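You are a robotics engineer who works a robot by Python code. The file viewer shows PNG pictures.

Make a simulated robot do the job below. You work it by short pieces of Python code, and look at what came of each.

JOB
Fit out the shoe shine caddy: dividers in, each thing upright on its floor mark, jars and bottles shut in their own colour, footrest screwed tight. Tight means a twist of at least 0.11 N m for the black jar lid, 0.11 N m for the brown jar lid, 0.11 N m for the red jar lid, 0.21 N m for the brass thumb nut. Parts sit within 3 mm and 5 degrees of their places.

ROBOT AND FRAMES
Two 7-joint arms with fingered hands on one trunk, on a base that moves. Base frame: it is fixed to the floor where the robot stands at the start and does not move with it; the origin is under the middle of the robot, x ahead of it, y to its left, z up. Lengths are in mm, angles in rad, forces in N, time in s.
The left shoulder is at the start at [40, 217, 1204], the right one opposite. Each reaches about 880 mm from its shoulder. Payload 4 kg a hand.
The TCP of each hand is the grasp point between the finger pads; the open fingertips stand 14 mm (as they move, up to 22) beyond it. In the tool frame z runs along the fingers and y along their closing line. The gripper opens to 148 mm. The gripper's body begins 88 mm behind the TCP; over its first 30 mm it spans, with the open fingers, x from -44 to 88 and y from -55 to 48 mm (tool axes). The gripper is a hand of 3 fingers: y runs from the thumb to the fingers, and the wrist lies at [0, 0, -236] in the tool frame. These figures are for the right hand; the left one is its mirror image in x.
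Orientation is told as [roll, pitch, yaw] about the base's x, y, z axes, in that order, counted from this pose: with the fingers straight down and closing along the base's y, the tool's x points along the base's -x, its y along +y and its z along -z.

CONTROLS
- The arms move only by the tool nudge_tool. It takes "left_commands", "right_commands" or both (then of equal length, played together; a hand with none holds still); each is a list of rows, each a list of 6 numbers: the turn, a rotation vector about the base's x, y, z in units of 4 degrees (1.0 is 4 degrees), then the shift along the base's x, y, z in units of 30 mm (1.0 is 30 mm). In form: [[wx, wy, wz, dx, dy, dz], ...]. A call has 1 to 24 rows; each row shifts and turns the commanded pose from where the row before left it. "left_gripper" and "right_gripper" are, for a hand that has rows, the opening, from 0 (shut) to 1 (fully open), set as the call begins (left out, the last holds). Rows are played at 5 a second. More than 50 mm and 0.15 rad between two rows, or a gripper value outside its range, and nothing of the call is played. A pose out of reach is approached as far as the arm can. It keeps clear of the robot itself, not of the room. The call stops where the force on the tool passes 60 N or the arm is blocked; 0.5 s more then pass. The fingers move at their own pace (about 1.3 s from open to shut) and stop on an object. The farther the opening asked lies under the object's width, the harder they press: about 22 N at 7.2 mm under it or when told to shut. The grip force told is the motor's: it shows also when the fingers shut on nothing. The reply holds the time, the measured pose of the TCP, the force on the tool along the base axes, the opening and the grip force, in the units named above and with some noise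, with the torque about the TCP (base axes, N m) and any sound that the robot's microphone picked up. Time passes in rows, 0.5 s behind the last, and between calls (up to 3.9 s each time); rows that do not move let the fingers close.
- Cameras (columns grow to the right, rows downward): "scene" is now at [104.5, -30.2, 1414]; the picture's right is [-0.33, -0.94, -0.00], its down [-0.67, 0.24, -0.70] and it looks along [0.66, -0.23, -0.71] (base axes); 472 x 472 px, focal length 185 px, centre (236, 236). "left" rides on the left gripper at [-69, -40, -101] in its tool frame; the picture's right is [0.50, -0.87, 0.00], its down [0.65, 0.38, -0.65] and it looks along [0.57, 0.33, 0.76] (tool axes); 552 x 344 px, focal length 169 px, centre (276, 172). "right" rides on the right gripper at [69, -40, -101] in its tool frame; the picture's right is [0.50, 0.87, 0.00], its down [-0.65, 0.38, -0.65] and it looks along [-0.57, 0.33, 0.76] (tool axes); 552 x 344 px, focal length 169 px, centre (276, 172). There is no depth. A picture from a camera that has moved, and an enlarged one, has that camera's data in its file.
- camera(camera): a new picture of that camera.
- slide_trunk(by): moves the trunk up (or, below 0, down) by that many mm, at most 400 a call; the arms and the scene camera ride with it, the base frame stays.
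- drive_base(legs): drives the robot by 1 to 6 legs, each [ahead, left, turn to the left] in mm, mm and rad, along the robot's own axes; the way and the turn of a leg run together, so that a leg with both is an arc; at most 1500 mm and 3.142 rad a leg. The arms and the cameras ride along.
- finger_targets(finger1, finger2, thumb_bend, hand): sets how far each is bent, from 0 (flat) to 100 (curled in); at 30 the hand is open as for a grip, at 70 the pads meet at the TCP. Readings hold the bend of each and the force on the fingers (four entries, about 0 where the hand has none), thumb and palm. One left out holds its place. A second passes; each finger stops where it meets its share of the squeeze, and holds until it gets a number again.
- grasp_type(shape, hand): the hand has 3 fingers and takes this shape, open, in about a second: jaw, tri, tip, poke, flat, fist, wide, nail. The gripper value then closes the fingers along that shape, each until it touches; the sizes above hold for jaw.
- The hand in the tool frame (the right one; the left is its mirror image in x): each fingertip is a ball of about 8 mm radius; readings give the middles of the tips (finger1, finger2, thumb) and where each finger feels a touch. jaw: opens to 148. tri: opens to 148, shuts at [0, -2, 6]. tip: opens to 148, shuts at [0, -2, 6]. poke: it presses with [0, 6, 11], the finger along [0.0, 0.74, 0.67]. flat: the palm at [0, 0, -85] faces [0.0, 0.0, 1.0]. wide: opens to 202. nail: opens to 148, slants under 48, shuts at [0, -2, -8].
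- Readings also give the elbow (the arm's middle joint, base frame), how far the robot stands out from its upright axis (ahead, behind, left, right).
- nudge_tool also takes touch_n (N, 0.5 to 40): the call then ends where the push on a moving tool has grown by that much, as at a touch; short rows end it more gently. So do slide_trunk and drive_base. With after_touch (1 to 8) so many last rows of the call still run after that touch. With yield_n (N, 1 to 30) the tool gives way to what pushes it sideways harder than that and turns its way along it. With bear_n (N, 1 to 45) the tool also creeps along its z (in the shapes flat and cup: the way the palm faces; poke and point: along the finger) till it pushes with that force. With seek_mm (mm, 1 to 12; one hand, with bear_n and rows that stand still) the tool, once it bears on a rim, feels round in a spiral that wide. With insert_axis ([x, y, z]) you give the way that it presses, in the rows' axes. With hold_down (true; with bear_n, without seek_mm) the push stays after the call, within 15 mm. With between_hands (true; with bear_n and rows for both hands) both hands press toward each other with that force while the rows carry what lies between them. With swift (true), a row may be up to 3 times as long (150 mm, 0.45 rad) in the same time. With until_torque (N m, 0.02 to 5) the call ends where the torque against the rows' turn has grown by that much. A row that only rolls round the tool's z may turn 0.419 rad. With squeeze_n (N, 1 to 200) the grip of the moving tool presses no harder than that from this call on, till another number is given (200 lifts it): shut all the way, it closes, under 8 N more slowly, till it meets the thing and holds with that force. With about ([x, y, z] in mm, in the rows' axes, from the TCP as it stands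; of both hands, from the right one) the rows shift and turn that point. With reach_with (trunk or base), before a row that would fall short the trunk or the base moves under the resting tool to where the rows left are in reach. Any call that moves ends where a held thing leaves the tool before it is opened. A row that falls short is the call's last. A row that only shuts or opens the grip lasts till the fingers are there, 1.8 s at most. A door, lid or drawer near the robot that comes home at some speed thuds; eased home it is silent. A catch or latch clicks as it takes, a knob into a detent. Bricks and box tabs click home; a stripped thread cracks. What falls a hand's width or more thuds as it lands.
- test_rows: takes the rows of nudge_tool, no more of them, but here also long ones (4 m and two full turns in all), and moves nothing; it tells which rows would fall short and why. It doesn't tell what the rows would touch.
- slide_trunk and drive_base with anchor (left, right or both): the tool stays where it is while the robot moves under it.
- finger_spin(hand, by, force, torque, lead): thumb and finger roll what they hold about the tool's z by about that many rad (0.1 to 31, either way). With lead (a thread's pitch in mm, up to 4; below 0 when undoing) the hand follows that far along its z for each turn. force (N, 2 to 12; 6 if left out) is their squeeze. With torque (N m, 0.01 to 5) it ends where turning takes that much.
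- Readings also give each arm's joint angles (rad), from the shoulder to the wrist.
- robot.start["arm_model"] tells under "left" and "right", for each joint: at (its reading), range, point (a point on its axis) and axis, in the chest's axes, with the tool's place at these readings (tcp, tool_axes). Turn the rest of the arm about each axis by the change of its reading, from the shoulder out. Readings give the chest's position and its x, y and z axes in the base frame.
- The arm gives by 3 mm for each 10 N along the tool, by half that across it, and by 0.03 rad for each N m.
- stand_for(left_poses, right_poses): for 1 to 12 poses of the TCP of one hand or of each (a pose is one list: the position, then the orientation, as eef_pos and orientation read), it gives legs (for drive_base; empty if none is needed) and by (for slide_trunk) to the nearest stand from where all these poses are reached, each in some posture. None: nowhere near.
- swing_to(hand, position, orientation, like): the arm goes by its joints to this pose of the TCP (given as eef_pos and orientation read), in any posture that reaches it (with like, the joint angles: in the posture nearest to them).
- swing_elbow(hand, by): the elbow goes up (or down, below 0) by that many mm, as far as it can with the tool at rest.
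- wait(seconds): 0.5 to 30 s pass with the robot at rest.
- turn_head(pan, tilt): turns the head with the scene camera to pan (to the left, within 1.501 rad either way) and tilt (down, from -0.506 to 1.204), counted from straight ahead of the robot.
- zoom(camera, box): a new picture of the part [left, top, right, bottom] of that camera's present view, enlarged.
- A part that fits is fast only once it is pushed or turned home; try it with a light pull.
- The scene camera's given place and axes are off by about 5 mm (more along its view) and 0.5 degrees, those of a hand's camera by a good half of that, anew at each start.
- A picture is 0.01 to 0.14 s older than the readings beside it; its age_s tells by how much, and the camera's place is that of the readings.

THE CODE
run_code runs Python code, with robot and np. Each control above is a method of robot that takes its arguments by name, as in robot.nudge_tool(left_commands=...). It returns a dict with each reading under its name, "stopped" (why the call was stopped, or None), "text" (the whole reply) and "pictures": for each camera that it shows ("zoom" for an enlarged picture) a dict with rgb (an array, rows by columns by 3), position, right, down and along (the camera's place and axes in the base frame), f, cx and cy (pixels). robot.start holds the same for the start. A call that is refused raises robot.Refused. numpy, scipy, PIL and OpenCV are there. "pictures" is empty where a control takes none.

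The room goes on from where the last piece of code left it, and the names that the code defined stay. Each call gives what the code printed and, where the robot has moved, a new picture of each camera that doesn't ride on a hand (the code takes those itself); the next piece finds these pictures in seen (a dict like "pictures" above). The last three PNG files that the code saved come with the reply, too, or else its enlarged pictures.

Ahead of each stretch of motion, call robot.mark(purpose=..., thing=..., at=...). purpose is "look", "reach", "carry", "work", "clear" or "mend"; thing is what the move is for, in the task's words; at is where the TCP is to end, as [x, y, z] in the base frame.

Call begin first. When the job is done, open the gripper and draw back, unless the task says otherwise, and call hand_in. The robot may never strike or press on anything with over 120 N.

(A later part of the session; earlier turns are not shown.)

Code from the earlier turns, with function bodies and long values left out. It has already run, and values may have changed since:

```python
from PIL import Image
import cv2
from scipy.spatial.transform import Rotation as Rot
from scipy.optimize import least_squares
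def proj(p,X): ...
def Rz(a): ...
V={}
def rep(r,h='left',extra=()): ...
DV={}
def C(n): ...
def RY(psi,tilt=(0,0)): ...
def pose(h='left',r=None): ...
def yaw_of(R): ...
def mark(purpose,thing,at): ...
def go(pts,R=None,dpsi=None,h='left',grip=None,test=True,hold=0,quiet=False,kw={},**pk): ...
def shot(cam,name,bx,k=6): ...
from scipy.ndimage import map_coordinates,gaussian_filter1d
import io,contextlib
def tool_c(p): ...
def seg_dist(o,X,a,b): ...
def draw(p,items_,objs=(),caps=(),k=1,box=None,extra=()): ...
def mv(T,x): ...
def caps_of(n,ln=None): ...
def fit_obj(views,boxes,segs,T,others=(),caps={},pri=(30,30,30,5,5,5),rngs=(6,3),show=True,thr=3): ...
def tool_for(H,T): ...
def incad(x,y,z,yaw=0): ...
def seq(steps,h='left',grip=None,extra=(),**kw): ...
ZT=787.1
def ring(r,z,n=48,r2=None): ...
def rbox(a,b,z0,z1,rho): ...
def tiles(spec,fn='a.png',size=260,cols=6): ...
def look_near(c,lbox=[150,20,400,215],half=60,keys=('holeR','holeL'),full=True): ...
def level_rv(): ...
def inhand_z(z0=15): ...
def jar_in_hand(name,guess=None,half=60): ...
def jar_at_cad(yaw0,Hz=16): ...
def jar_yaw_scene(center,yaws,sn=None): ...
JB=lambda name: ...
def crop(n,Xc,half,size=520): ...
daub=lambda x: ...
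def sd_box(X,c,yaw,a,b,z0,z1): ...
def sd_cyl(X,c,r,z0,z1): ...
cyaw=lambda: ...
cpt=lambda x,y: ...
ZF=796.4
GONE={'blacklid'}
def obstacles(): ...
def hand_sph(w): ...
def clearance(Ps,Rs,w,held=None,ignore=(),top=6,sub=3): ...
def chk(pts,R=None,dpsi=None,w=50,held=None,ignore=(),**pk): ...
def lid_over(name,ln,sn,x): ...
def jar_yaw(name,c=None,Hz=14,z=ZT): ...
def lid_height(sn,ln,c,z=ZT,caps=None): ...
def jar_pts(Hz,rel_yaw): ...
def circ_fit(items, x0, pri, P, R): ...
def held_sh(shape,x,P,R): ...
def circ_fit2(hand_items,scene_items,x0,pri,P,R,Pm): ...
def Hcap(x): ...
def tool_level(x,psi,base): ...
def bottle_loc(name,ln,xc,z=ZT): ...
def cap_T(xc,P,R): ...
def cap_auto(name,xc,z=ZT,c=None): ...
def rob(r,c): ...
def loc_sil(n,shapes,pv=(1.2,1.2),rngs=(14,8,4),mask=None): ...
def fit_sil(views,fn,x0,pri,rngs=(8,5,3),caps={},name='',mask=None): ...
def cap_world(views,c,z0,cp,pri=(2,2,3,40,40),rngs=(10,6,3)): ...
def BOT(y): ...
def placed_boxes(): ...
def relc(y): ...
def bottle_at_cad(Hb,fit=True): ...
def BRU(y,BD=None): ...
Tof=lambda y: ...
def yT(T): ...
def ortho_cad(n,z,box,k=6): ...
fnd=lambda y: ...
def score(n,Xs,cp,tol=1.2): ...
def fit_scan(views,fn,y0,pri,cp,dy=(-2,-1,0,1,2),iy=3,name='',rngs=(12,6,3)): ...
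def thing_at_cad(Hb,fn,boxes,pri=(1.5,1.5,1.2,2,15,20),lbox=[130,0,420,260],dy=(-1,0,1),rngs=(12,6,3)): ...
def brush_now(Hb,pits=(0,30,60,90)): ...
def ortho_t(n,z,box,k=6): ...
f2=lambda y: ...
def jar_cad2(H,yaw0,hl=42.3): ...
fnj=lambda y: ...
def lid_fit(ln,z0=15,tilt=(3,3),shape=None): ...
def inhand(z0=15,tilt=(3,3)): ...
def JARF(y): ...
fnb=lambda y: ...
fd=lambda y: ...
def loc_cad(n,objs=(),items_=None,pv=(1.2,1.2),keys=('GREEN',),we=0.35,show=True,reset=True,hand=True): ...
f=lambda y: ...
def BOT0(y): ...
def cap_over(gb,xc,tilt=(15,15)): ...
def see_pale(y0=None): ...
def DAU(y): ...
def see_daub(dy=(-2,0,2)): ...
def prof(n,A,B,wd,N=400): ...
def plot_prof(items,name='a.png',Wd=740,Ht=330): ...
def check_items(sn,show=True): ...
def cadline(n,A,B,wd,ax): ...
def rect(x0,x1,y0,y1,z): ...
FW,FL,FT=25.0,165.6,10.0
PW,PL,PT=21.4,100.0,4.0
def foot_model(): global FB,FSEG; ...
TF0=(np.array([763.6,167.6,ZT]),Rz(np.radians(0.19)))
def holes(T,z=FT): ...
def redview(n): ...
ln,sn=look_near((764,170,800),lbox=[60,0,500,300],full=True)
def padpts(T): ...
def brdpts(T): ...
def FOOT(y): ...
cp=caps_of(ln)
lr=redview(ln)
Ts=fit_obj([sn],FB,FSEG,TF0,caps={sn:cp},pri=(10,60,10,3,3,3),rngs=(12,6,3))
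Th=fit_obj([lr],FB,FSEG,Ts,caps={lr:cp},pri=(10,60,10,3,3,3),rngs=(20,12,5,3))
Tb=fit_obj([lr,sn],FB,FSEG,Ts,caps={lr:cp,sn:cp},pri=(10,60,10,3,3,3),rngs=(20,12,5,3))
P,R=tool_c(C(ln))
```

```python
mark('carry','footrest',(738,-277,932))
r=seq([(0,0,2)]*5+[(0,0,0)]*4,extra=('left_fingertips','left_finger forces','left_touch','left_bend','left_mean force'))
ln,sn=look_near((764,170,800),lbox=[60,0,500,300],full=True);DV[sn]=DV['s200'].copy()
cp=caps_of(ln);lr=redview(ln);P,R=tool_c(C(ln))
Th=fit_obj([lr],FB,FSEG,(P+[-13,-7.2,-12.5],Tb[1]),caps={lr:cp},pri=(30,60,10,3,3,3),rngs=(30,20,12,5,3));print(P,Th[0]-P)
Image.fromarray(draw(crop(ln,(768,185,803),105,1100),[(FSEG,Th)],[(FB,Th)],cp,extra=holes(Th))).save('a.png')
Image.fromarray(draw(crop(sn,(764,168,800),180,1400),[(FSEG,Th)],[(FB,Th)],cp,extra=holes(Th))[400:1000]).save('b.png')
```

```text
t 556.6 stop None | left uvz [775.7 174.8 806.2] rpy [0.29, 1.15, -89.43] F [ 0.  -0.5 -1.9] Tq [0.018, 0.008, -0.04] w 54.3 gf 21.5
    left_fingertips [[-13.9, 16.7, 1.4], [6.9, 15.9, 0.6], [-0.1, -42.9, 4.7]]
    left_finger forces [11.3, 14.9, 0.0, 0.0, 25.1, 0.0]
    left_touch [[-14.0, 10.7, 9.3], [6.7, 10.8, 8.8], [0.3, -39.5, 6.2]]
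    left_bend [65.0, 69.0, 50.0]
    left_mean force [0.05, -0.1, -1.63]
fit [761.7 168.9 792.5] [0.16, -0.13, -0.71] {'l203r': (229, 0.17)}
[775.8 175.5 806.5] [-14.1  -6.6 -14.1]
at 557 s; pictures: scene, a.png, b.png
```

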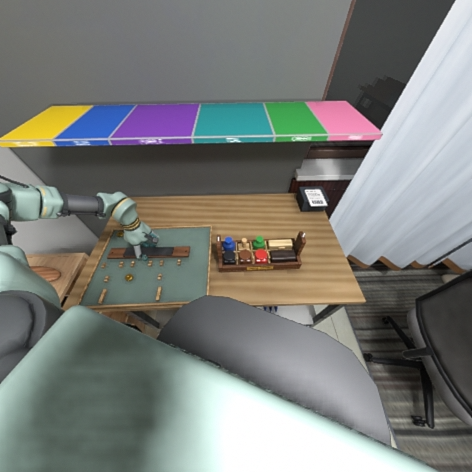

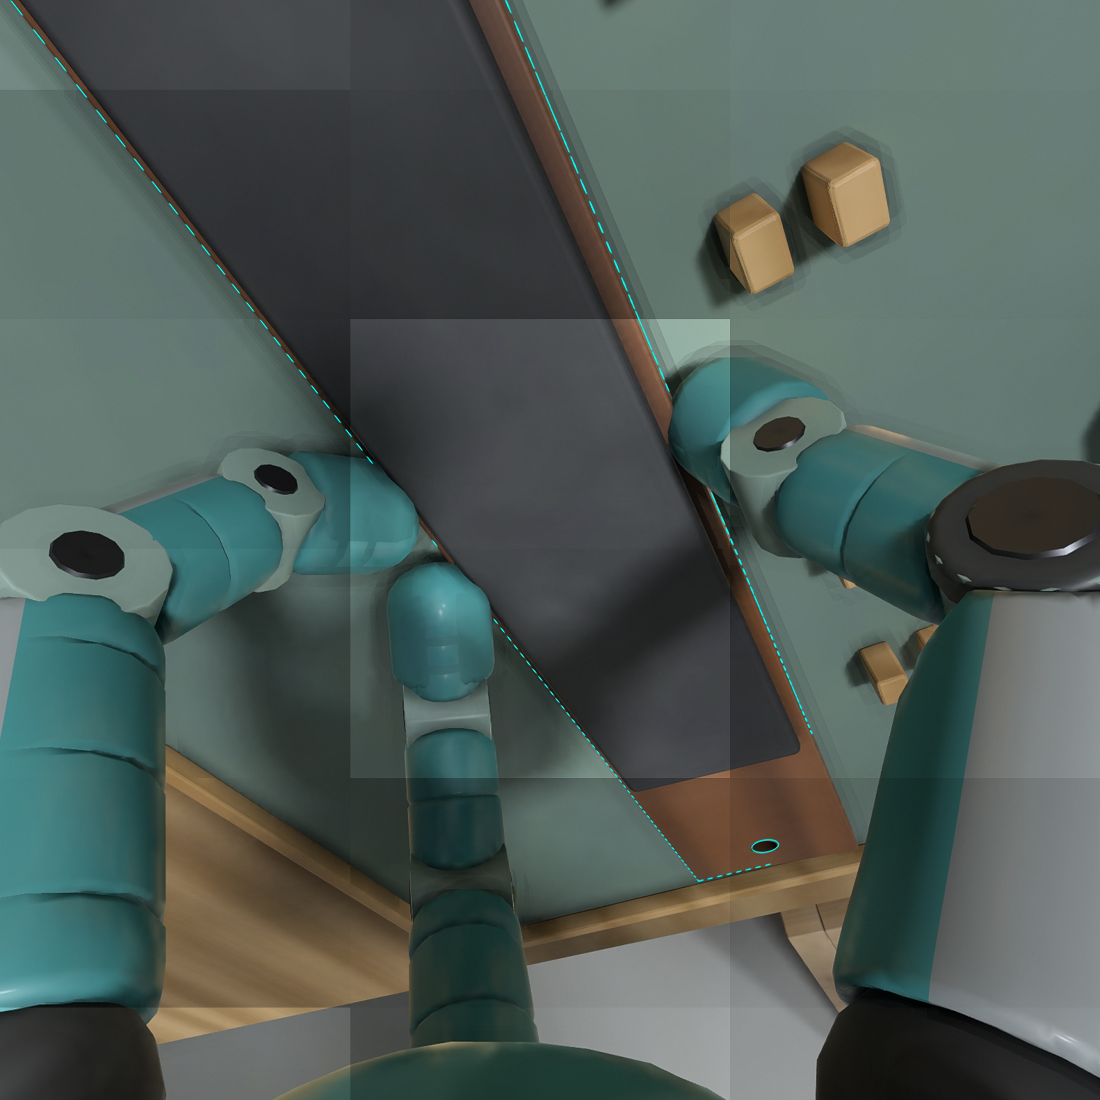

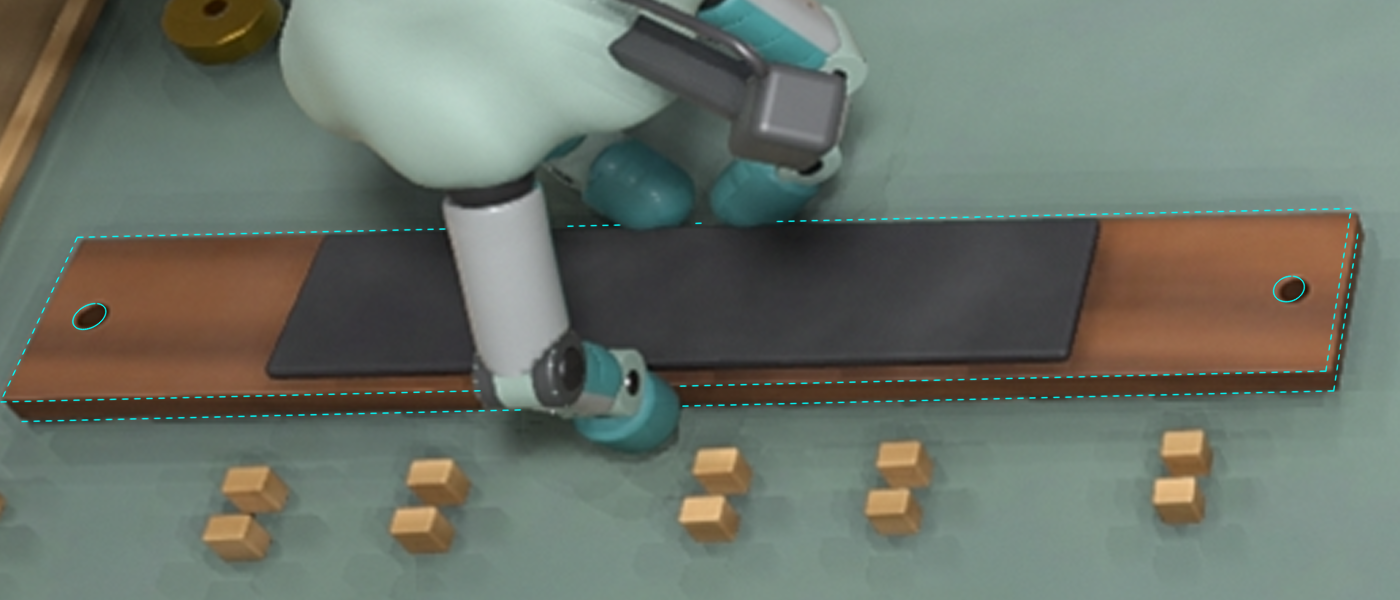

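```python
mark('mend','footrest',(774,173,801))
r=seq([(0,0,-1.3)]*6,touch_n=2.5,extra=('left_fingertips','left_finger forces'))
lv=level_rv();print(lv)
r=seq([(0,0,0.7),(0,0,0.6),(0,0,0,*(lv/2)),(0,0,0,*(lv/2)),(0,0,0)],grip=80,extra=('left_fingertips','left_finger forces','left_touch','left_bend'))
ln,sn=look_near((764,170,800),lbox=[60,0,500,300],full=True);DV[sn]=DV['s200'].copy()
cp=caps_of(ln);lr=redview(ln);P,R=tool_c(C(ln))
Th=fit_obj([lr],FB,FSEG,(np.r_[Th[0][:2],ZT],Rz(np.radians(-0.7))),caps={lr:cp},pri=(5,5,20,3,3,1),rngs=(30,20,12,5,3));print(P,Th[0]-P)
Image.fromarray(draw(crop(ln,(768,185,803),105,1100),[(FSEG,Th)],[(FB,Th)],cp,extra=holes(Th))).save('a.png')
```

```text
t 558.6 stop stopped in row 6 (left hand): the force on the tool changed by as much as was asked; the commanded pose now lies on the row's line, as far along as the tool got | left uvz [776.5 175.2 801.5] rpy [0.23, 1.15, -89.6] F [0.2 0.6 2.2] Tq [0.009, -0.072, 0.0] w 54.2 gf 21.9
    left_fingertips [[-14.3, 14.5, 1.2], [7.9, 15.2, 1.5], [-0.3, -44.7, 6.2]]
    left_finger forces [12.1, 16.4, 0.0, 0.0, 26.9, 0.1]
[-1.1  0.2  0. ]
t 560.5 stop None | left uvz [775.9 174.7 803.5] rpy [0.17, 0.0, -89.54] F [ 0.6  1.  -0.1] Tq [0.013, -0.005, -0.01] w 80.0 gf 0.1
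    left_fingertips [[-40.7, 23.6, 6.5], [41.2, 23.7, 4.7], [0.1, -48.1, 6.1]]
    left_finger forces [0.0, 0.0, 0.1, 0.1, 0.1, 0.0]
    left_touch None
    left_bend [49.0, 49.0, 48.0]
fit [760.8 166.3 788.6] [-0.29, 0.49, -0.68] {'l204r': (255, 0.11)}
[776.1 174.2 803.9] [-15.3  -7.9 -15.3]
at 561 s; pictures: scene, a.png
```

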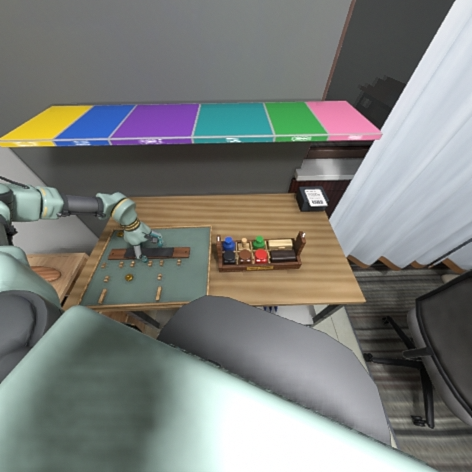

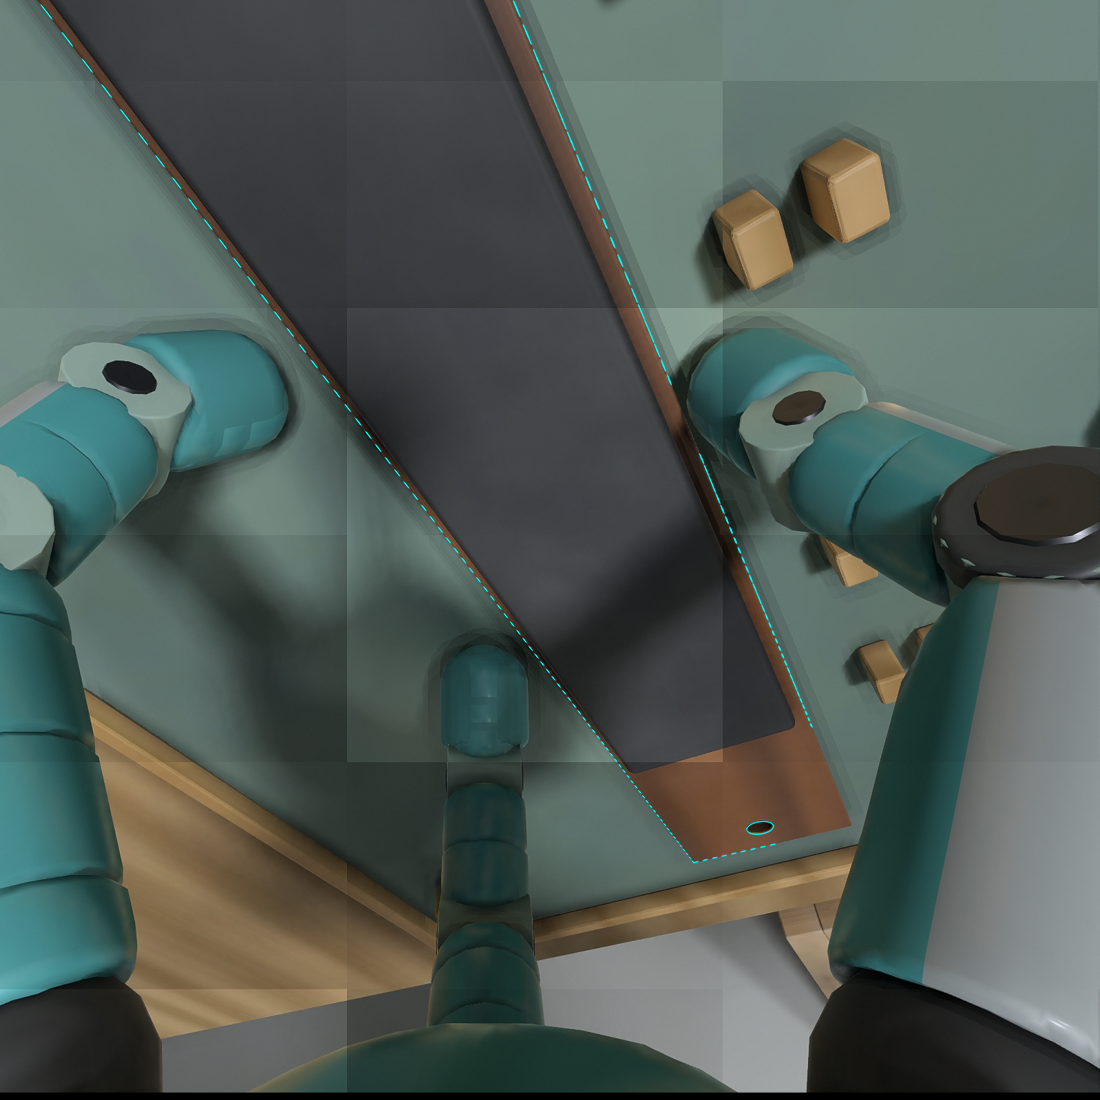

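```python
r=seq([(-2.2,-1.3,-0.3,0,0,-0.55),(-2.1,-1.2,-0.3,0,0,-0.55),(0,0,0)]+[(0,0,-0.8)]*6,grip=76,touch_n=2.5,extra=('left_fingertips','left_finger forces','left_touch'))
def ft(f1,f2,th):
    r=robot.finger_targets(finger1=f1,finger2=f2,thumb_bend=th,hand='left');rep(r,'left',('left_fingertips','left_finger forces','left_touch','left_bend'));return r
r=ft(53.5,53.5,53.5)
```

```text
t 562.6 stop stopped in row 8 (left hand): the force on the tool changed by as much as was asked; the commanded pose now lies on the row's line, as far along as the tool got | left uvz [770.5 172.3 800.5] rpy [0.23, -0.11, -90.63] F [0.3 0.1 2.3] Tq [-0.106, -0.056, 0.03] w 75.5 gf 0.2
    left_fingertips [[-39.7, 22.6, 5.4], [39.9, 23.4, 5.7], [-0.5, -46.0, 6.3]]
    left_finger forces [1.7, 0.4, 0.0, 0.0, 0.0, 0.0]
    left_touch [[-40.1, 23.2, 13.0], [41.2, 19.1, 10.1], None]
t 563.9 stop None | left uvz [770.6 172.3 801. ] rpy [0.11, -0.11, -90.69] F [-1.1 -0.2 -0.2] Tq [-0.06, -0.037, -0.06] w 54.4 gf 11.1
    left_fingertips [[-30.0, 24.5, 6.1], [37.1, 19.5, 5.3], [-0.3, -39.1, 6.3]]
    left_finger forces [6.8, 5.0, 0.0, 0.0, 10.6, 0.0]
    left_touch [[-31.1, 17.3, 7.6], [36.9, 15.2, 4.9], [-0.8, -33.7, 6.4]]
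    left_bend [54.0, 52.0, 53.0]
at 564 s; pictures: scene
```

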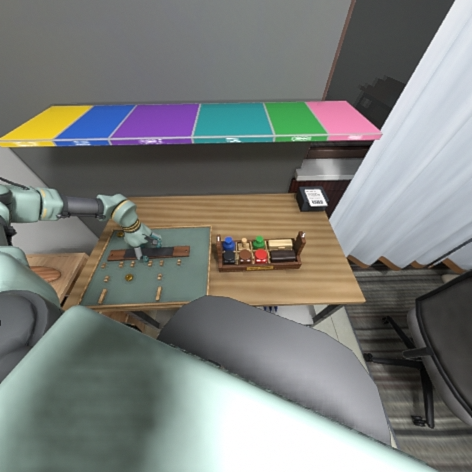

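```python
mark('carry','footrest',(738,-277,932))
r=seq([(0,0,2),(0,0,3),(0,0,3),(0,0,2)]+[(0,0,0)]*4,extra=('left_fingertips','left_finger forces','left_touch','left_bend','left_mean force'))
def foot_in_hand(H0,show=True,full=True):
    ln,sn=look_near((764,170,800),lbox=[60,0,500,300],full=full);DV[sn]=DV['s200'].copy()
    cp=caps_of(ln);lr=redview(ln);P,R=tool_c(C(ln))
    T=fit_obj([lr],FB,FSEG,(P+R@H0[0],R@H0[1]),caps={lr:cp},pri=(30,30,30,3,3,2),rngs=(30,20,12,5,3))
    H=(R.T@(T[0]-P),R.T@T[1]);print('in tool',H[0],'rot',np.round(Rot.from_matrix(RY(-90)@H[1]).as_euler('xyz',degrees=True),2).tolist())
    if show:
        Image.fromarray(draw(crop(ln,P+[-5,12,-3],105,1000),[(FSEG,T)],[(FB,T)],cp,extra=holes(T))).save('a.png')
        Image.fromarray(draw(crop(sn,T[0]+[0,0,10],180,1400),[(FSEG,T)],[(FB,T)],cp,extra=holes(T))[400:1000]).save('b.png')
    return H,T,ln,sn
H0=(RY(-90).T@np.array([-9.3,-5.5,-14]),RY(-90).T)
Hf,Tf,ln,sn=foot_in_hand(H0)
```

```text
t 565.5 stop None | left uvz [770.9 173.3 810.3] rpy [0.11, -0.06, -90.63] F [ 0.  -0.5 -1.9] Tq [-0.003, 0.032, -0.04] w 54.6 gf 10.3
    left_fingertips [[-29.4, 24.7, 6.0], [38.7, 20.3, 5.3], [-0.3, -37.8, 6.4]]
    left_finger forces [5.7, 4.8, 0.1, 0.1, 10.5, 0.0]
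    left_touch [[-30.2, 19.1, 6.0], [38.0, 13.5, 5.1], [-0.3, -33.0, 5.9]]
    left_bend [54.0, 51.0, 53.0]
    left_mean force [-0.57, 0.02, -1.45]
fit [763.5 168.1 793.3] [-3.95, -4.13, 1.27] {'l205r': (168, 0.27)}
in tool [-5.6 -6.3 17.4] rot [-3.87, -4.16, 1.85]
at 566 s; pictures: scene, a.png, b.png
```

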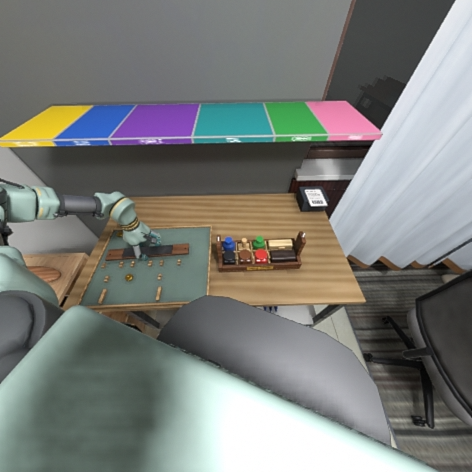

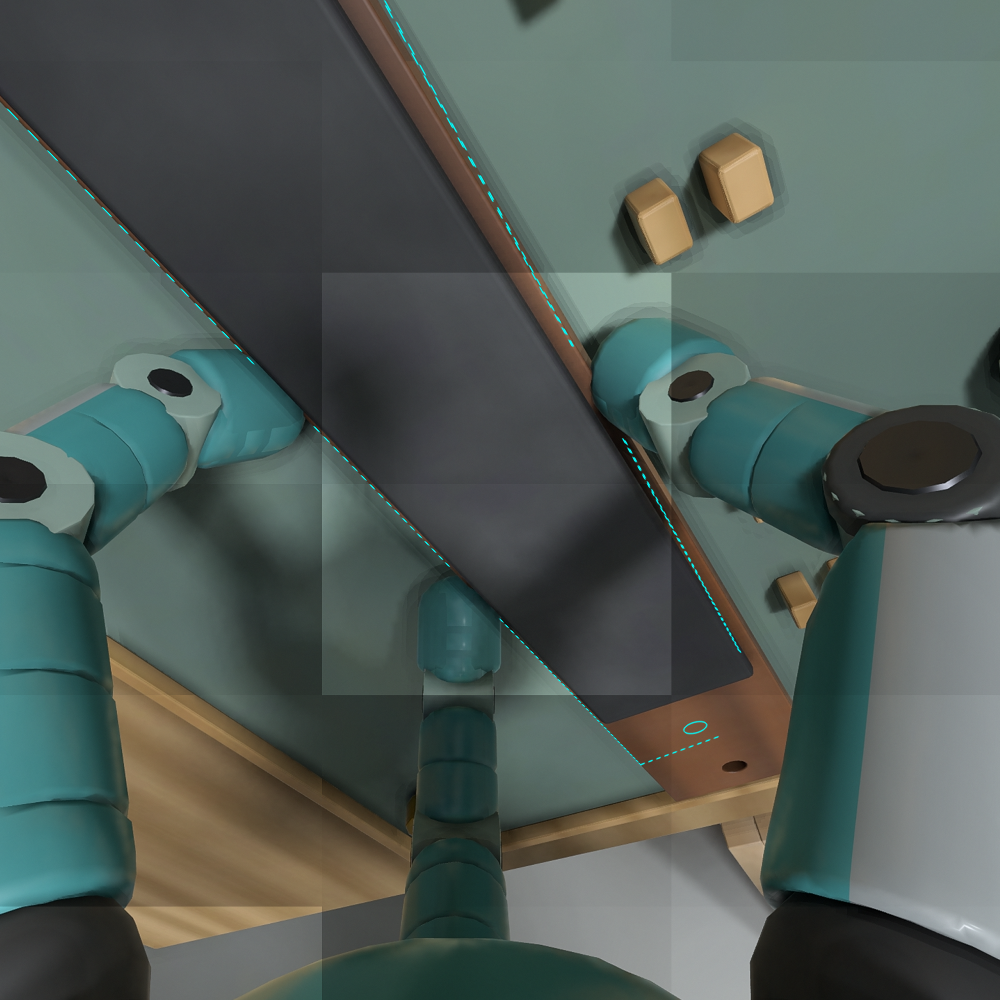

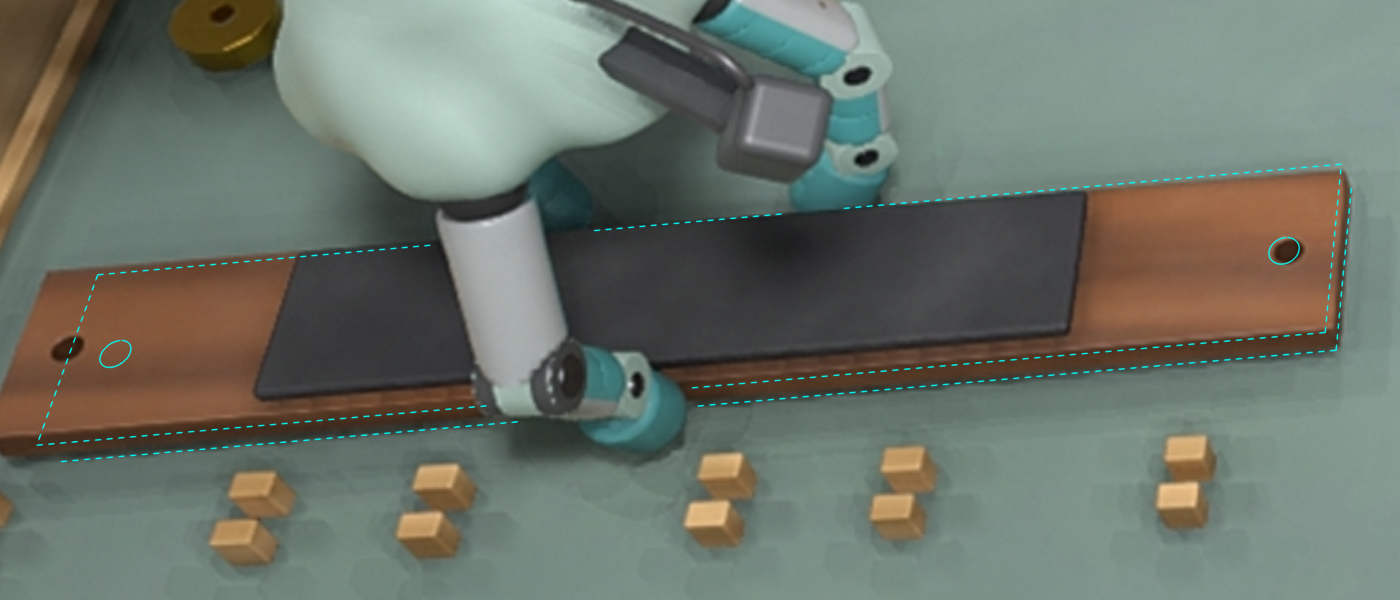

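```python
FD=np.array([25.15,165.7,10.0,21.4,100.0,4.0,152.7]) # half width, half length, thickness, pad half width, half length, height, hole y
def f_edges(D):
    w,l,t,pw,pl,pt,_=D;E=[]
    for kind,(a,b,z0,z1,rho) in (('b',(w,l,0,t,0.8)),('p',(pw,pl,t,t+pt,1.4))):
        for s in(1,-1):
            E.append((kind,np.array([s,0,0.]),rho,[(np.array([s*(a-rho),-b+4,z]),np.array([s*(a-rho),b-4,z])) for z in(z0+rho,z1-rho)]))
            E.append((kind,np.array([0,s,0.]),rho,[(np.array([-a+4,s*(b-rho),z]),np.array([a-4,s*(b-rho),z])) for z in(z0+rho,z1-rho)]))
    return E
def e_pts(p,e,T,s):
    kind,out,rho,L=e;o=T[1].T@(p['position']-T[0]);best=None
    for a,b in L:
        N=np.cross(b-a,a-o);N/=np.linalg.norm(N);N*=np.sign(N@out+1e-9) if abs(N@out)>0.02 else 1
        other=[x for x in L if x[0] is not a][0][0]
        if N@(other-a)<=0: best=(a+rho*N,b+rho*N,N)
    if best is None: best=(a+rho*N,b+rho*N,N)
    a,b,N=best;return (a+(b-a)*s[:,None])@T[1].T+T[0],T[1]@N,a@T[1].T+T[0],b@T[1].T+T[0]
def f_obs(n,T,rng,caps,kinds='bp',D=None,thr=5):
    D=FD if D is None else D;p=C(n);img=V[n+'r']['rgb'][...,0];out=[];Hh,Ww=img.shape
    for j,e in enumerate(f_edges(D)):
        if e[0] not in kinds: continue
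        Ln=np.linalg.norm(e[3][0][1]-e[3][0][0]);s=np.linspace(0,1,int(Ln/2));X,N,_,_=e_pts(p,e,T,s)
        ok=((X-p['position'])@p['along'])>30
        for a,b,r in caps: ok&=seg_dist(p['position'],X,a,b)>r
        X=X[ok]
        if len(X)<3: continue
        q=proj(p,X);t=np.gradient(q,axis=0);nn=np.stack([t[:,1],-t[:,0]],1);nn/=np.linalg.norm(nn,axis=1)[:,None];nn*=np.sign(np.sum(nn*(proj(p,X+N*.1)-q),1))[:,None]
        ss=np.arange(-rng-4,rng+4.01,.5);Q=(q[:,None]+nn[:,None]*ss[None,:,None]-.5).astype(np.float32)
        I=cv2.remap(img,Q[...,0],Q[...,1],cv2.INTER_LINEAR).astype(float);g=gaussian_filter1d(I,1.6,axis=1,order=1)*2*(1 if e[0]=='p' else -1)
        gg=g.copy();gg[:,np.abs(ss)>rng]=0;k=gg.argmax(1).clip(1,len(ss)-2);i=np.arange(len(k));a,b,c=g[i,k-1],g[i,k],g[i,k+1];d=np.clip(.5*(a-c)/(a-2*b+c-1e-9),-1,1)
        m=rng+8;ok=(b>thr)&(b>=a)&(b>=c)&(q[:,0]>m)&(q[:,1]>m)&(q[:,0]<Ww-m)&(q[:,1]<Hh-m)
        if e[0]=='p': ok&=(I[i,(k+5).clip(0,len(ss)-1)]>135)&(I[i,(k-6).clip(0)]>75)
        else: ok&=I[i,(k-5).clip(0)]>135
        if ok.sum()>2: out.append((j,(q+nn*(ss[k]+d*.5)[:,None])[ok]))
    return out
def f_res(p,ob,T,D):
    E=f_edges(D);L=[np.zeros(0)];M=np.array([p['right'],p['down'],p['along']])
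    for j,Q in ob:
        _,N,a,b=e_pts(p,E[j],T,np.zeros(1));n=np.cross(a-p['position'],b-a);n*=np.sign(n@N);n=M@n
        L.append((n[0]*(Q[:,0]-p['cx'])+n[1]*(Q[:,1]-p['cy'])+n[2]*p['f'])/np.hypot(n[0],n[1]))
    return np.concatenate(L)
def hole_px(n,X,search=8):
    p=C(n);q=proj(p,X);sc=p['f']/((X-p['position'])@p['along']);hw=int(sc*(search+5));x0,y0=int(q[0])-hw,int(q[1])-hw
    if x0<0 or y0<0 or x0+2*hw>p['rgb'].shape[1] or y0+2*hw>p['rgb'].shape[0]: return None
    g=cv2.GaussianBlur(p['rgb'][y0:y0+2*hw,x0:x0+2*hw,0].astype(np.float32),(0,0),0.7)
    bg=cv2.morphologyEx(g,cv2.MORPH_CLOSE,cv2.getStructuringElement(cv2.MORPH_ELLIPSE,(int(sc*11)|1,)*2));d=(bg-g)/(bg+10)
    nl,lab,st,ce=cv2.connectedComponentsWithStats((d>0.28).astype(np.uint8));best=None
    for i in range(1,nl):
        A=st[i,4]/sc**2;ex=max(st[i,2],st[i,3])/sc
        if 8<A<65 and 4<ex<12.5:
            c=ce[i]+[x0+.5,y0+.5];dd=np.linalg.norm(c-q)/sc
            if dd<search and (best is None or dd<best[0]): best=(dd,c)
    return None if best is None else best[1]
def hole_w(T,s,D=None): D=FD if D is None else D;return T[0]+T[1]@[0,s*D[6],D[2]]
# calibration on the board at rest
views=['l193','l199','l200','s195','s200'];CP={n:caps_of('l'+n[1:]) for n in views}
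for n in views: redview(n)
x=np.r_[FD,np.zeros(6*len(views))];x0=x.copy()
for rng in(14,6,3):
    Tn=lambda x,i:mv(TF0,x[7+6*i:13+6*i])
    OB=[f_obs(n,Tn(x,i),rng if n[0]=='l' else min(rng,4),CP[n],D=x[:7]) for i,n in enumerate(views)];HO=[[(s,hole_px(n,hole_w(Tn(x,i),s),4)) for s in(1,-1)] for i,n in enumerate(views)];ps=[C(n) for n in views]
    def f(x,parts=False):
        L=[np.concatenate([f_res(ps[i],OB[i],Tn(x,i),x[:7])*.5]+[(proj(ps[i],hole_w(Tn(x,i),s,x[:7]))-q)*2 for s,q in HO[i] if q is not None]) for i in range(len(views))]
        pr=np.concatenate([[1,1,.5,1,1,1,1]]+[[4,4,4,1,1,.7] if n[0]=='l' else [.3,.3,.5,.3,.3,.1] for n in views])
        return L if parts else np.concatenate([rob(a,max(1,rng/5)) for a in L]+[(x-x0)/pr*2])
    x=least_squares(f,x).x
print(np.round(x[:7],2).tolist())
for i,n in enumerate(views): L=f(x,True)[i];print(n,np.round(x[7+6*i:13+6*i],1).tolist(),len(L),round(float(np.median(np.abs(L)))*2,2),[q is not None for s,q in HO[i]],[(j,len(Q),round(float(np.median(f_res(ps[i],[(j,Q)],Tn(x,i),x[:7]))),1)) for j,Q in OB[i]])
FDc=x[:7].copy()
```

```text
[24.88, 165.21, 10.59, 21.85, 99.77, 4.35, 152.42]
l193 [-1.3, 1.6, 1.3, 0.3, -1.1, 0.9] 183 0.27 [False, True] [(0, 49, 0.1), (2, 58, 0.1), (3, 3, -0.7), (4, 29, 0.4), (6, 25, 0.1), (7, 17, 0.2)]
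l199 [-1.3, -1.1, -0.2, 1.0, -0.9, 0.2] 384 0.2 [True, False] [(0, 134, 0.2), (1, 12, 0.1), (2, 65, -0.1), (4, 95, -0.4), (5, 17, -0.0), (6, 56, 0.1), (7, 3, 0.2)]
l200 [0.2, 0.1, 0.1, -0.0, -0.5, 0.5] 449 0.17 [True, False] [(0, 131, -0.1), (1, 13, -0.1), (2, 107, -0.1), (4, 95, 0.1), (5, 17, 0.0), (6, 84, 0.0)]
s195 [0.0, 0.0, -0.0, 0.3, 0.0, 0.0] 397 0.45 [True, True] [(0, 63, -0.9), (1, 20, 0.3), (2, 161, -0.4), (3, 20, -0.3), (5, 17, -0.6), (6, 95, -0.5), (7, 17, -0.5)]
s200 [0.0, 0.0, -0.0, 0.4, 0.1, 0.0] 356 0.53 [True, True] [(0, 63, -0.8), (1, 20, 0.3), (2, 141, -0.4), (3, 20, -0.4), (5, 17, -0.6), (6, 74, -0.6), (7, 17, -0.5)]
at 566 s; pictures: none, as the robot has not moved
```

```python
FD=FDc.copy();FD[6]=152.6
FW,FL,FT,PW,PL,PT=FD[:6];foot_model()
def foot_fit(views,T0,cp,search=8,rngs=(16,8,4,3),kinds='bp',pri=(30,60,60,4,4,2),wts=None,quiet=False):
    ps=[C(n) for n in views];x=np.zeros(6)
    for n in views:
        if n+'r' not in V: redview(n)
    HO=[[(s,hole_px(n,hole_w(T0,s),search)) for s in(1,-1)] for n in views]
    fh=lambda x:np.concatenate([np.zeros(0)]+[(proj(p,hole_w(mv(T0,x),s))-q)*2 for p,ho in zip(ps,HO) for s,q in ho if q is not None])
    x=least_squares(lambda x:np.r_[fh(x)*.3,x/np.array([10,10,60,2,2,1])],x).x
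    for rng in rngs:
        OB=[f_obs(n,mv(T0,x),rng if n[0]=='l' else min(rng,5),cp,kinds) for n in views]
        f=lambda x:np.concatenate([rob(f_res(p,ob,mv(T0,x),FD)*(.5 if n[0]=='l' else .3),max(1,rng/5)) for n,p,ob in zip(views,ps,OB)]+[rob(fh(x),3),x/np.array(pri)])
        x=least_squares(f,x).x
    T=mv(T0,x)
    if not quiet: print(views,T[0],np.round(Rot.from_matrix(T[1]).as_euler('xyz',degrees=True),2).tolist(),[(sum(len(Q) for j,Q in ob),round(float(np.median(np.abs(f_res(p,ob,T,FD)))),2)) for p,ob in zip(ps,OB)],'holes',np.round(fh(x)/2,1).tolist())
    return T
def foot_show(ln,sn,T,cp):
    P,R=tool_c(C(ln));sg=FSEG+rect(-PW,PW,-PL,PL,FT+PT-.4)
    Image.fromarray(draw(crop(ln,P+[-5,12,-3],105,1000),[(sg,T)],[(FB,T)],cp,extra=holes(T,FT))).save('a.png')
    Image.fromarray(draw(crop(sn,T[0]+[0,0,10],190,1500),[(sg,T)],[(FB,T)],cp,extra=holes(T,FT))[450:1100]).save('b.png')
def inh(T,ln):
    P,R=tool_c(C(ln));H=(R.T@(T[0]-P),R.T@T[1]);print('   in tool',H[0],'rot',np.round(Rot.from_matrix(RY(-90)@H[1]).as_euler('xyz',degrees=True),2).tolist());return H
cp=caps_of(ln);P,R=tool_c(C(ln));T0=(P+[-7,-5,-14],Rz(np.radians(3)))
Tb=foot_fit([ln,sn],T0,cp,search=14);inh(Tb,ln)
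Th=foot_fit([ln],Tb,cp,rngs=(8,4,3));Hf=inh(Th,ln)
foot_show(ln,sn,Th,cp)
```

```text
['l205', 's205'] [761.4 170.5 796.8] [0.37, 0.65, 3.47] [(378, 0.25), (344, 0.38)] holes [-0.4, 1.8, -1.2, -0.6, -0.7, -0.9]
   in tool [-3.2 -8.4 13.9] rot [0.45, 0.62, 4.06]
['l205'] [761.4 171.7 796.7] [0.26, 0.49, 3.42] [(377, 0.2)] holes [0.0, 2.5]
   in tool [-2.  -8.4 14. ] rot [0.34, 0.46, 4.01]
at 566 s; pictures: a.png, b.png
```

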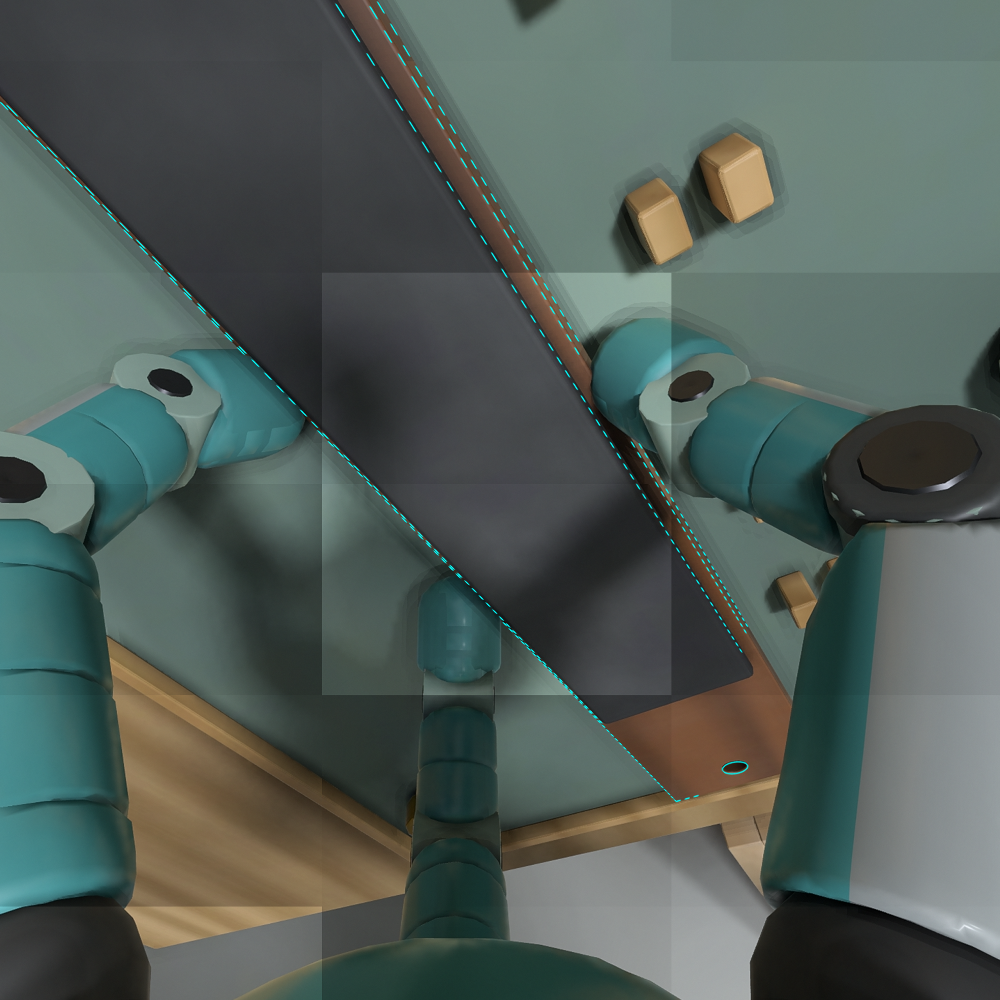

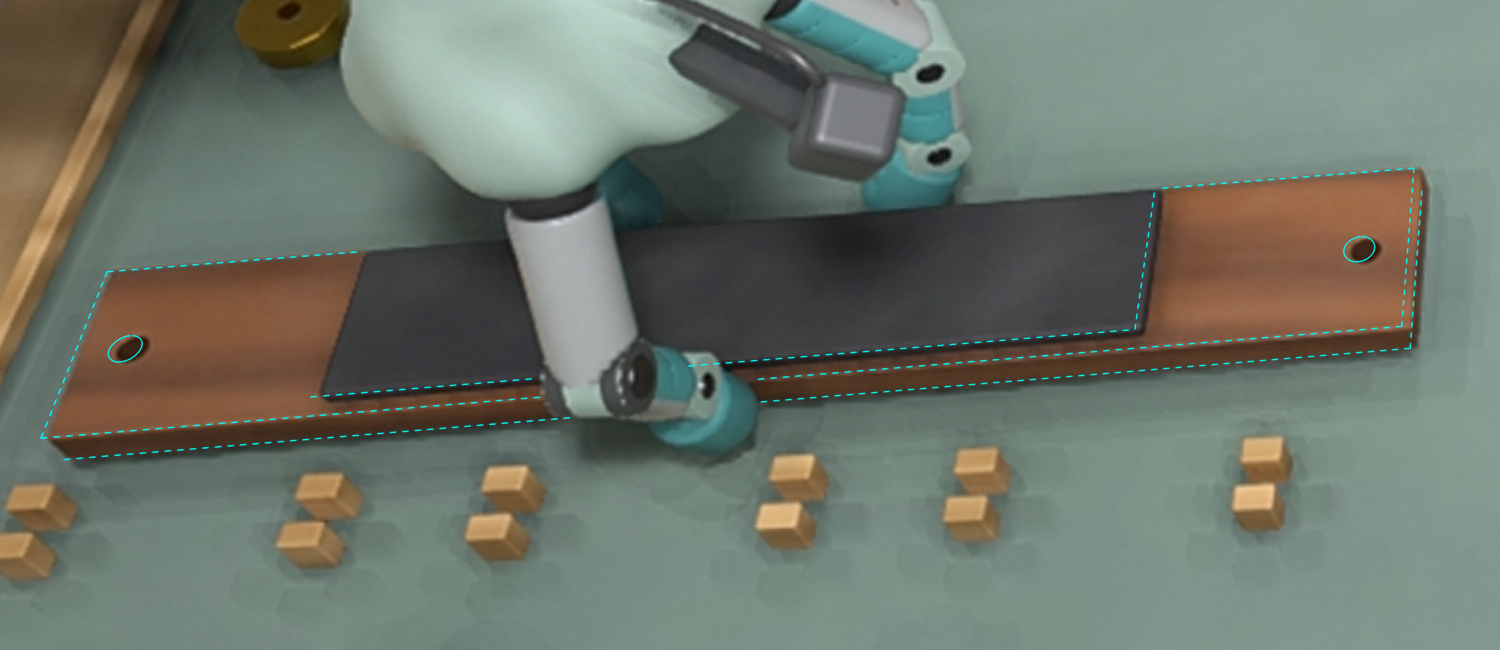

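```python
r=robot.wait(seconds=3);rep(r,'left',('left_fingertips','left_finger forces','left_touch','left_bend'))
def foot_look(H,kinds='bp',full=True,show=True):
    ln,sn=look_near((764,170,800),lbox=[60,0,500,300],full=full);DV[sn]=DV['s200'].copy()
    cp=caps_of(ln);P,R=tool_c(C(ln));T=foot_fit([ln],(P+R@H[0],R@H[1]),cp,kinds=kinds,search=10);H=inh(T,ln)
    if show: foot_show(ln,sn,T,cp)
    return H,T,ln,sn
Hf2,Tf,ln,sn=foot_look(Hf,show=False);Image.fromarray(crop(ln,P,60,300)['rgb']).save('a.png')
```

```text
t 568.5 stop None | left uvz [770.9 173.4 810.2] rpy [0.11, -0.06, -90.63] F [ 0.2  0.4 -0.9] Tq [-0.025, -0.043, -0.01] w 54.6 gf 10.7
    left_fingertips [[-29.4, 24.7, 6.0], [38.7, 20.3, 5.3], [-0.3, -37.8, 6.4]]
    left_finger forces [5.7, 4.8, 0.0, 0.1, 10.4, 0.1]
    left_touch [[-30.3, 18.9, 6.3], [38.8, 14.2, 5.2], [0.1, -32.5, 6.4]]
    left_bend [54.0, 51.0, 53.0]
['l206'] [761.3 171.5 796.6] [0.29, 0.56, 3.44] [(381, 0.21)] holes [0.1, 2.5]
   in tool [-2.3 -8.4 14. ] rot [0.36, 0.53, 4.02]
at 569 s; pictures: scene, a.png
```

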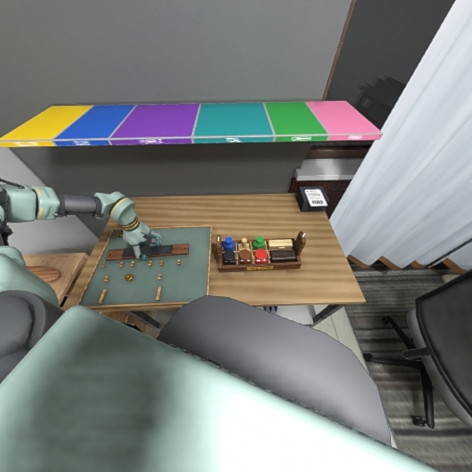

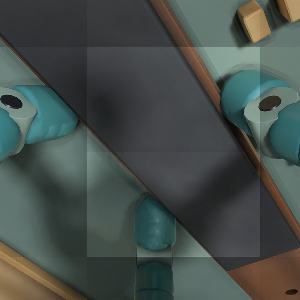

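```python
def studsh(x): return [np.r_[ring(x[3],917.5),ring(x[3],x[2]-.6),ring(x[3]-.6,x[2])]+[x[0],x[1],0]]
ST={};spec=[]
for s in(1,-1):
    xs=[]
    for n in('s199','s200','s205','s206'):
        with contextlib.redirect_stdout(io.StringIO()): x=fit_sil([n],studsh,np.r_[cpt(0,s*152.6),937.6,2.9],[1,1,1,.2],rngs=(2.5,2,2))
        xs.append(x);spec.append((n,studsh(x)))
    xs=np.array(xs);print(s,np.round(xs,2).tolist(),cpt(0,s*152.6).round(2).tolist());ST[s]=xs.mean(0)
tiles(spec,size=370,cols=4)
Tg=incad(0,0,937.6+5-ZF);Pg,Rg=tool_for(Hf2,Tg);print(Pg,yaw_of(Rg),C('s206')['position'])
held=np.array([[x,y,z] for x in(-25,0,25) for y in np.linspace(-165.5,165.5,67) for z in(0,10)])@Hf2[1].T+Hf2[0]
GONE.add('foot')
P,R=pose();pts=[(P[0],P[1]-3,870),(762,120,970),(Pg[0],Pg[1]+40,972),tuple(Pg)]
chk(pts,Rg,w=55,held=held,rad=45,rot_span=(0.1,0.8),step=34)
```

```text
1 [[725.39, -130.27, 937.95, 2.73], [725.43, -130.35, 938.09, 2.72], [725.14, -130.22, 938.08, 2.75], [725.16, -130.23, 938.09, 2.75]] [725.07, -130.84]
-1 [[728.72, -435.36, 938.06, 2.77], [728.7, -435.35, 938.06, 2.78], [728.67, -435.39, 938.01, 2.72], [728.67, -435.34, 938.0, 2.74]] [728.47, -436.02]
[ 735.2 -281.6  956.7] -93.3780633698873 [ 329.7 -182.1 1448.5]
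clear: [('post-1', 5.0, [735, -282, 957]), ('post+1', 5.0, [735, -282, 957]), ('rim', 26.8, [771, 173, 810]), ('nut1', 61.8, [771, 173, 810]), ('blueb', 66.2, [735, -282, 957]), ('greenb', 66.2, [735, -282, 957])] 19 rows
at 569 s; pictures: a.png
```

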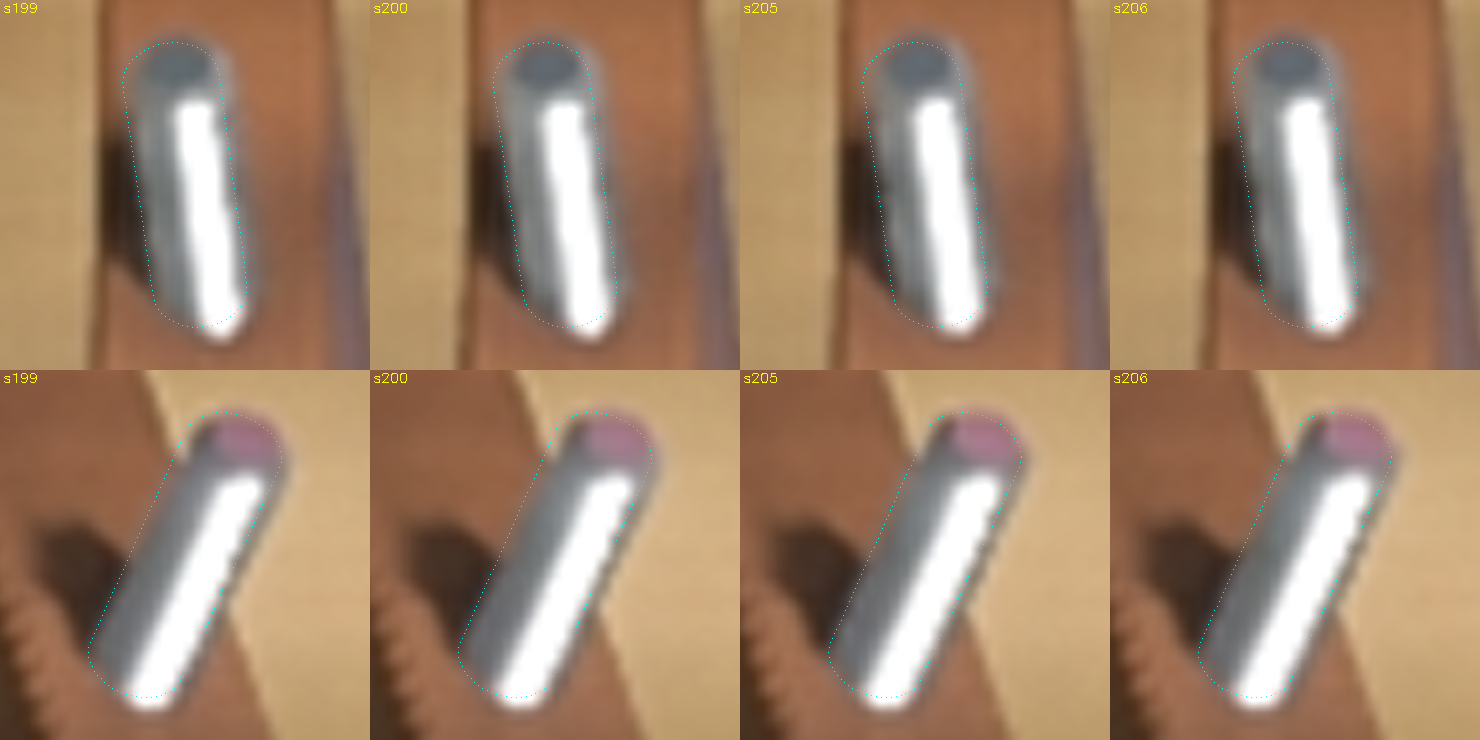

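```python
mark('carry','footrest',(Pg[0],Pg[1],931))
r=go(pts,Rg,rad=45,rot_span=(0.1,0.8),step=30,hold=3);print(r['left_finger forces'],r.get('left_touch'),r.get('heard'))
def foot_at(H,show=True,z_fix=None):
    ln,sn=look_near((727,-283,940),lbox=[60,0,500,300],full=True);shot('scene',sn,(650,800,-470,-90,785,965));DV[sn]=DV['s200'].copy()
    cp=caps_of(ln);P,R=tool_c(C(ln));T=foot_fit([ln],(P+R@H[0],R@H[1]),cp,kinds='p',search=10,pri=(10,3,30,2,2,.4));H=inh(T,ln)
    return H,T,ln,sn,cp
Hf3,Tf,ln,sn,cp=foot_at(Hf2);foot_show(ln,sn,Tf,cp)
```

```text
t 574.3 stop None | left uvz [ 734.5 -283.5  958.6] rpy [0.57, -0.34, -93.38] F [ 0.8 -0.5 -1.6] Tq [-0.016, -0.039, -0.02] w 54.6 gf 9.9
[5.6, 4.7, 0.1, 0.0, 10.3, 0.1] [[-29.5, 19.0, 6.0], [38.7, 14.0, 5.3], [-0.3, -32.5, 5.1]] None
['l207'] [ 727.8 -284.7  943.9] [0.08, -0.01, 0.76] [(184, 0.35)] holes [-0.4, 2.2]
   in tool [-2.1 -8.3 14. ] rot [0.46, 0.59, 4.15]
at 574 s; pictures: scene, a.png, b.png
```

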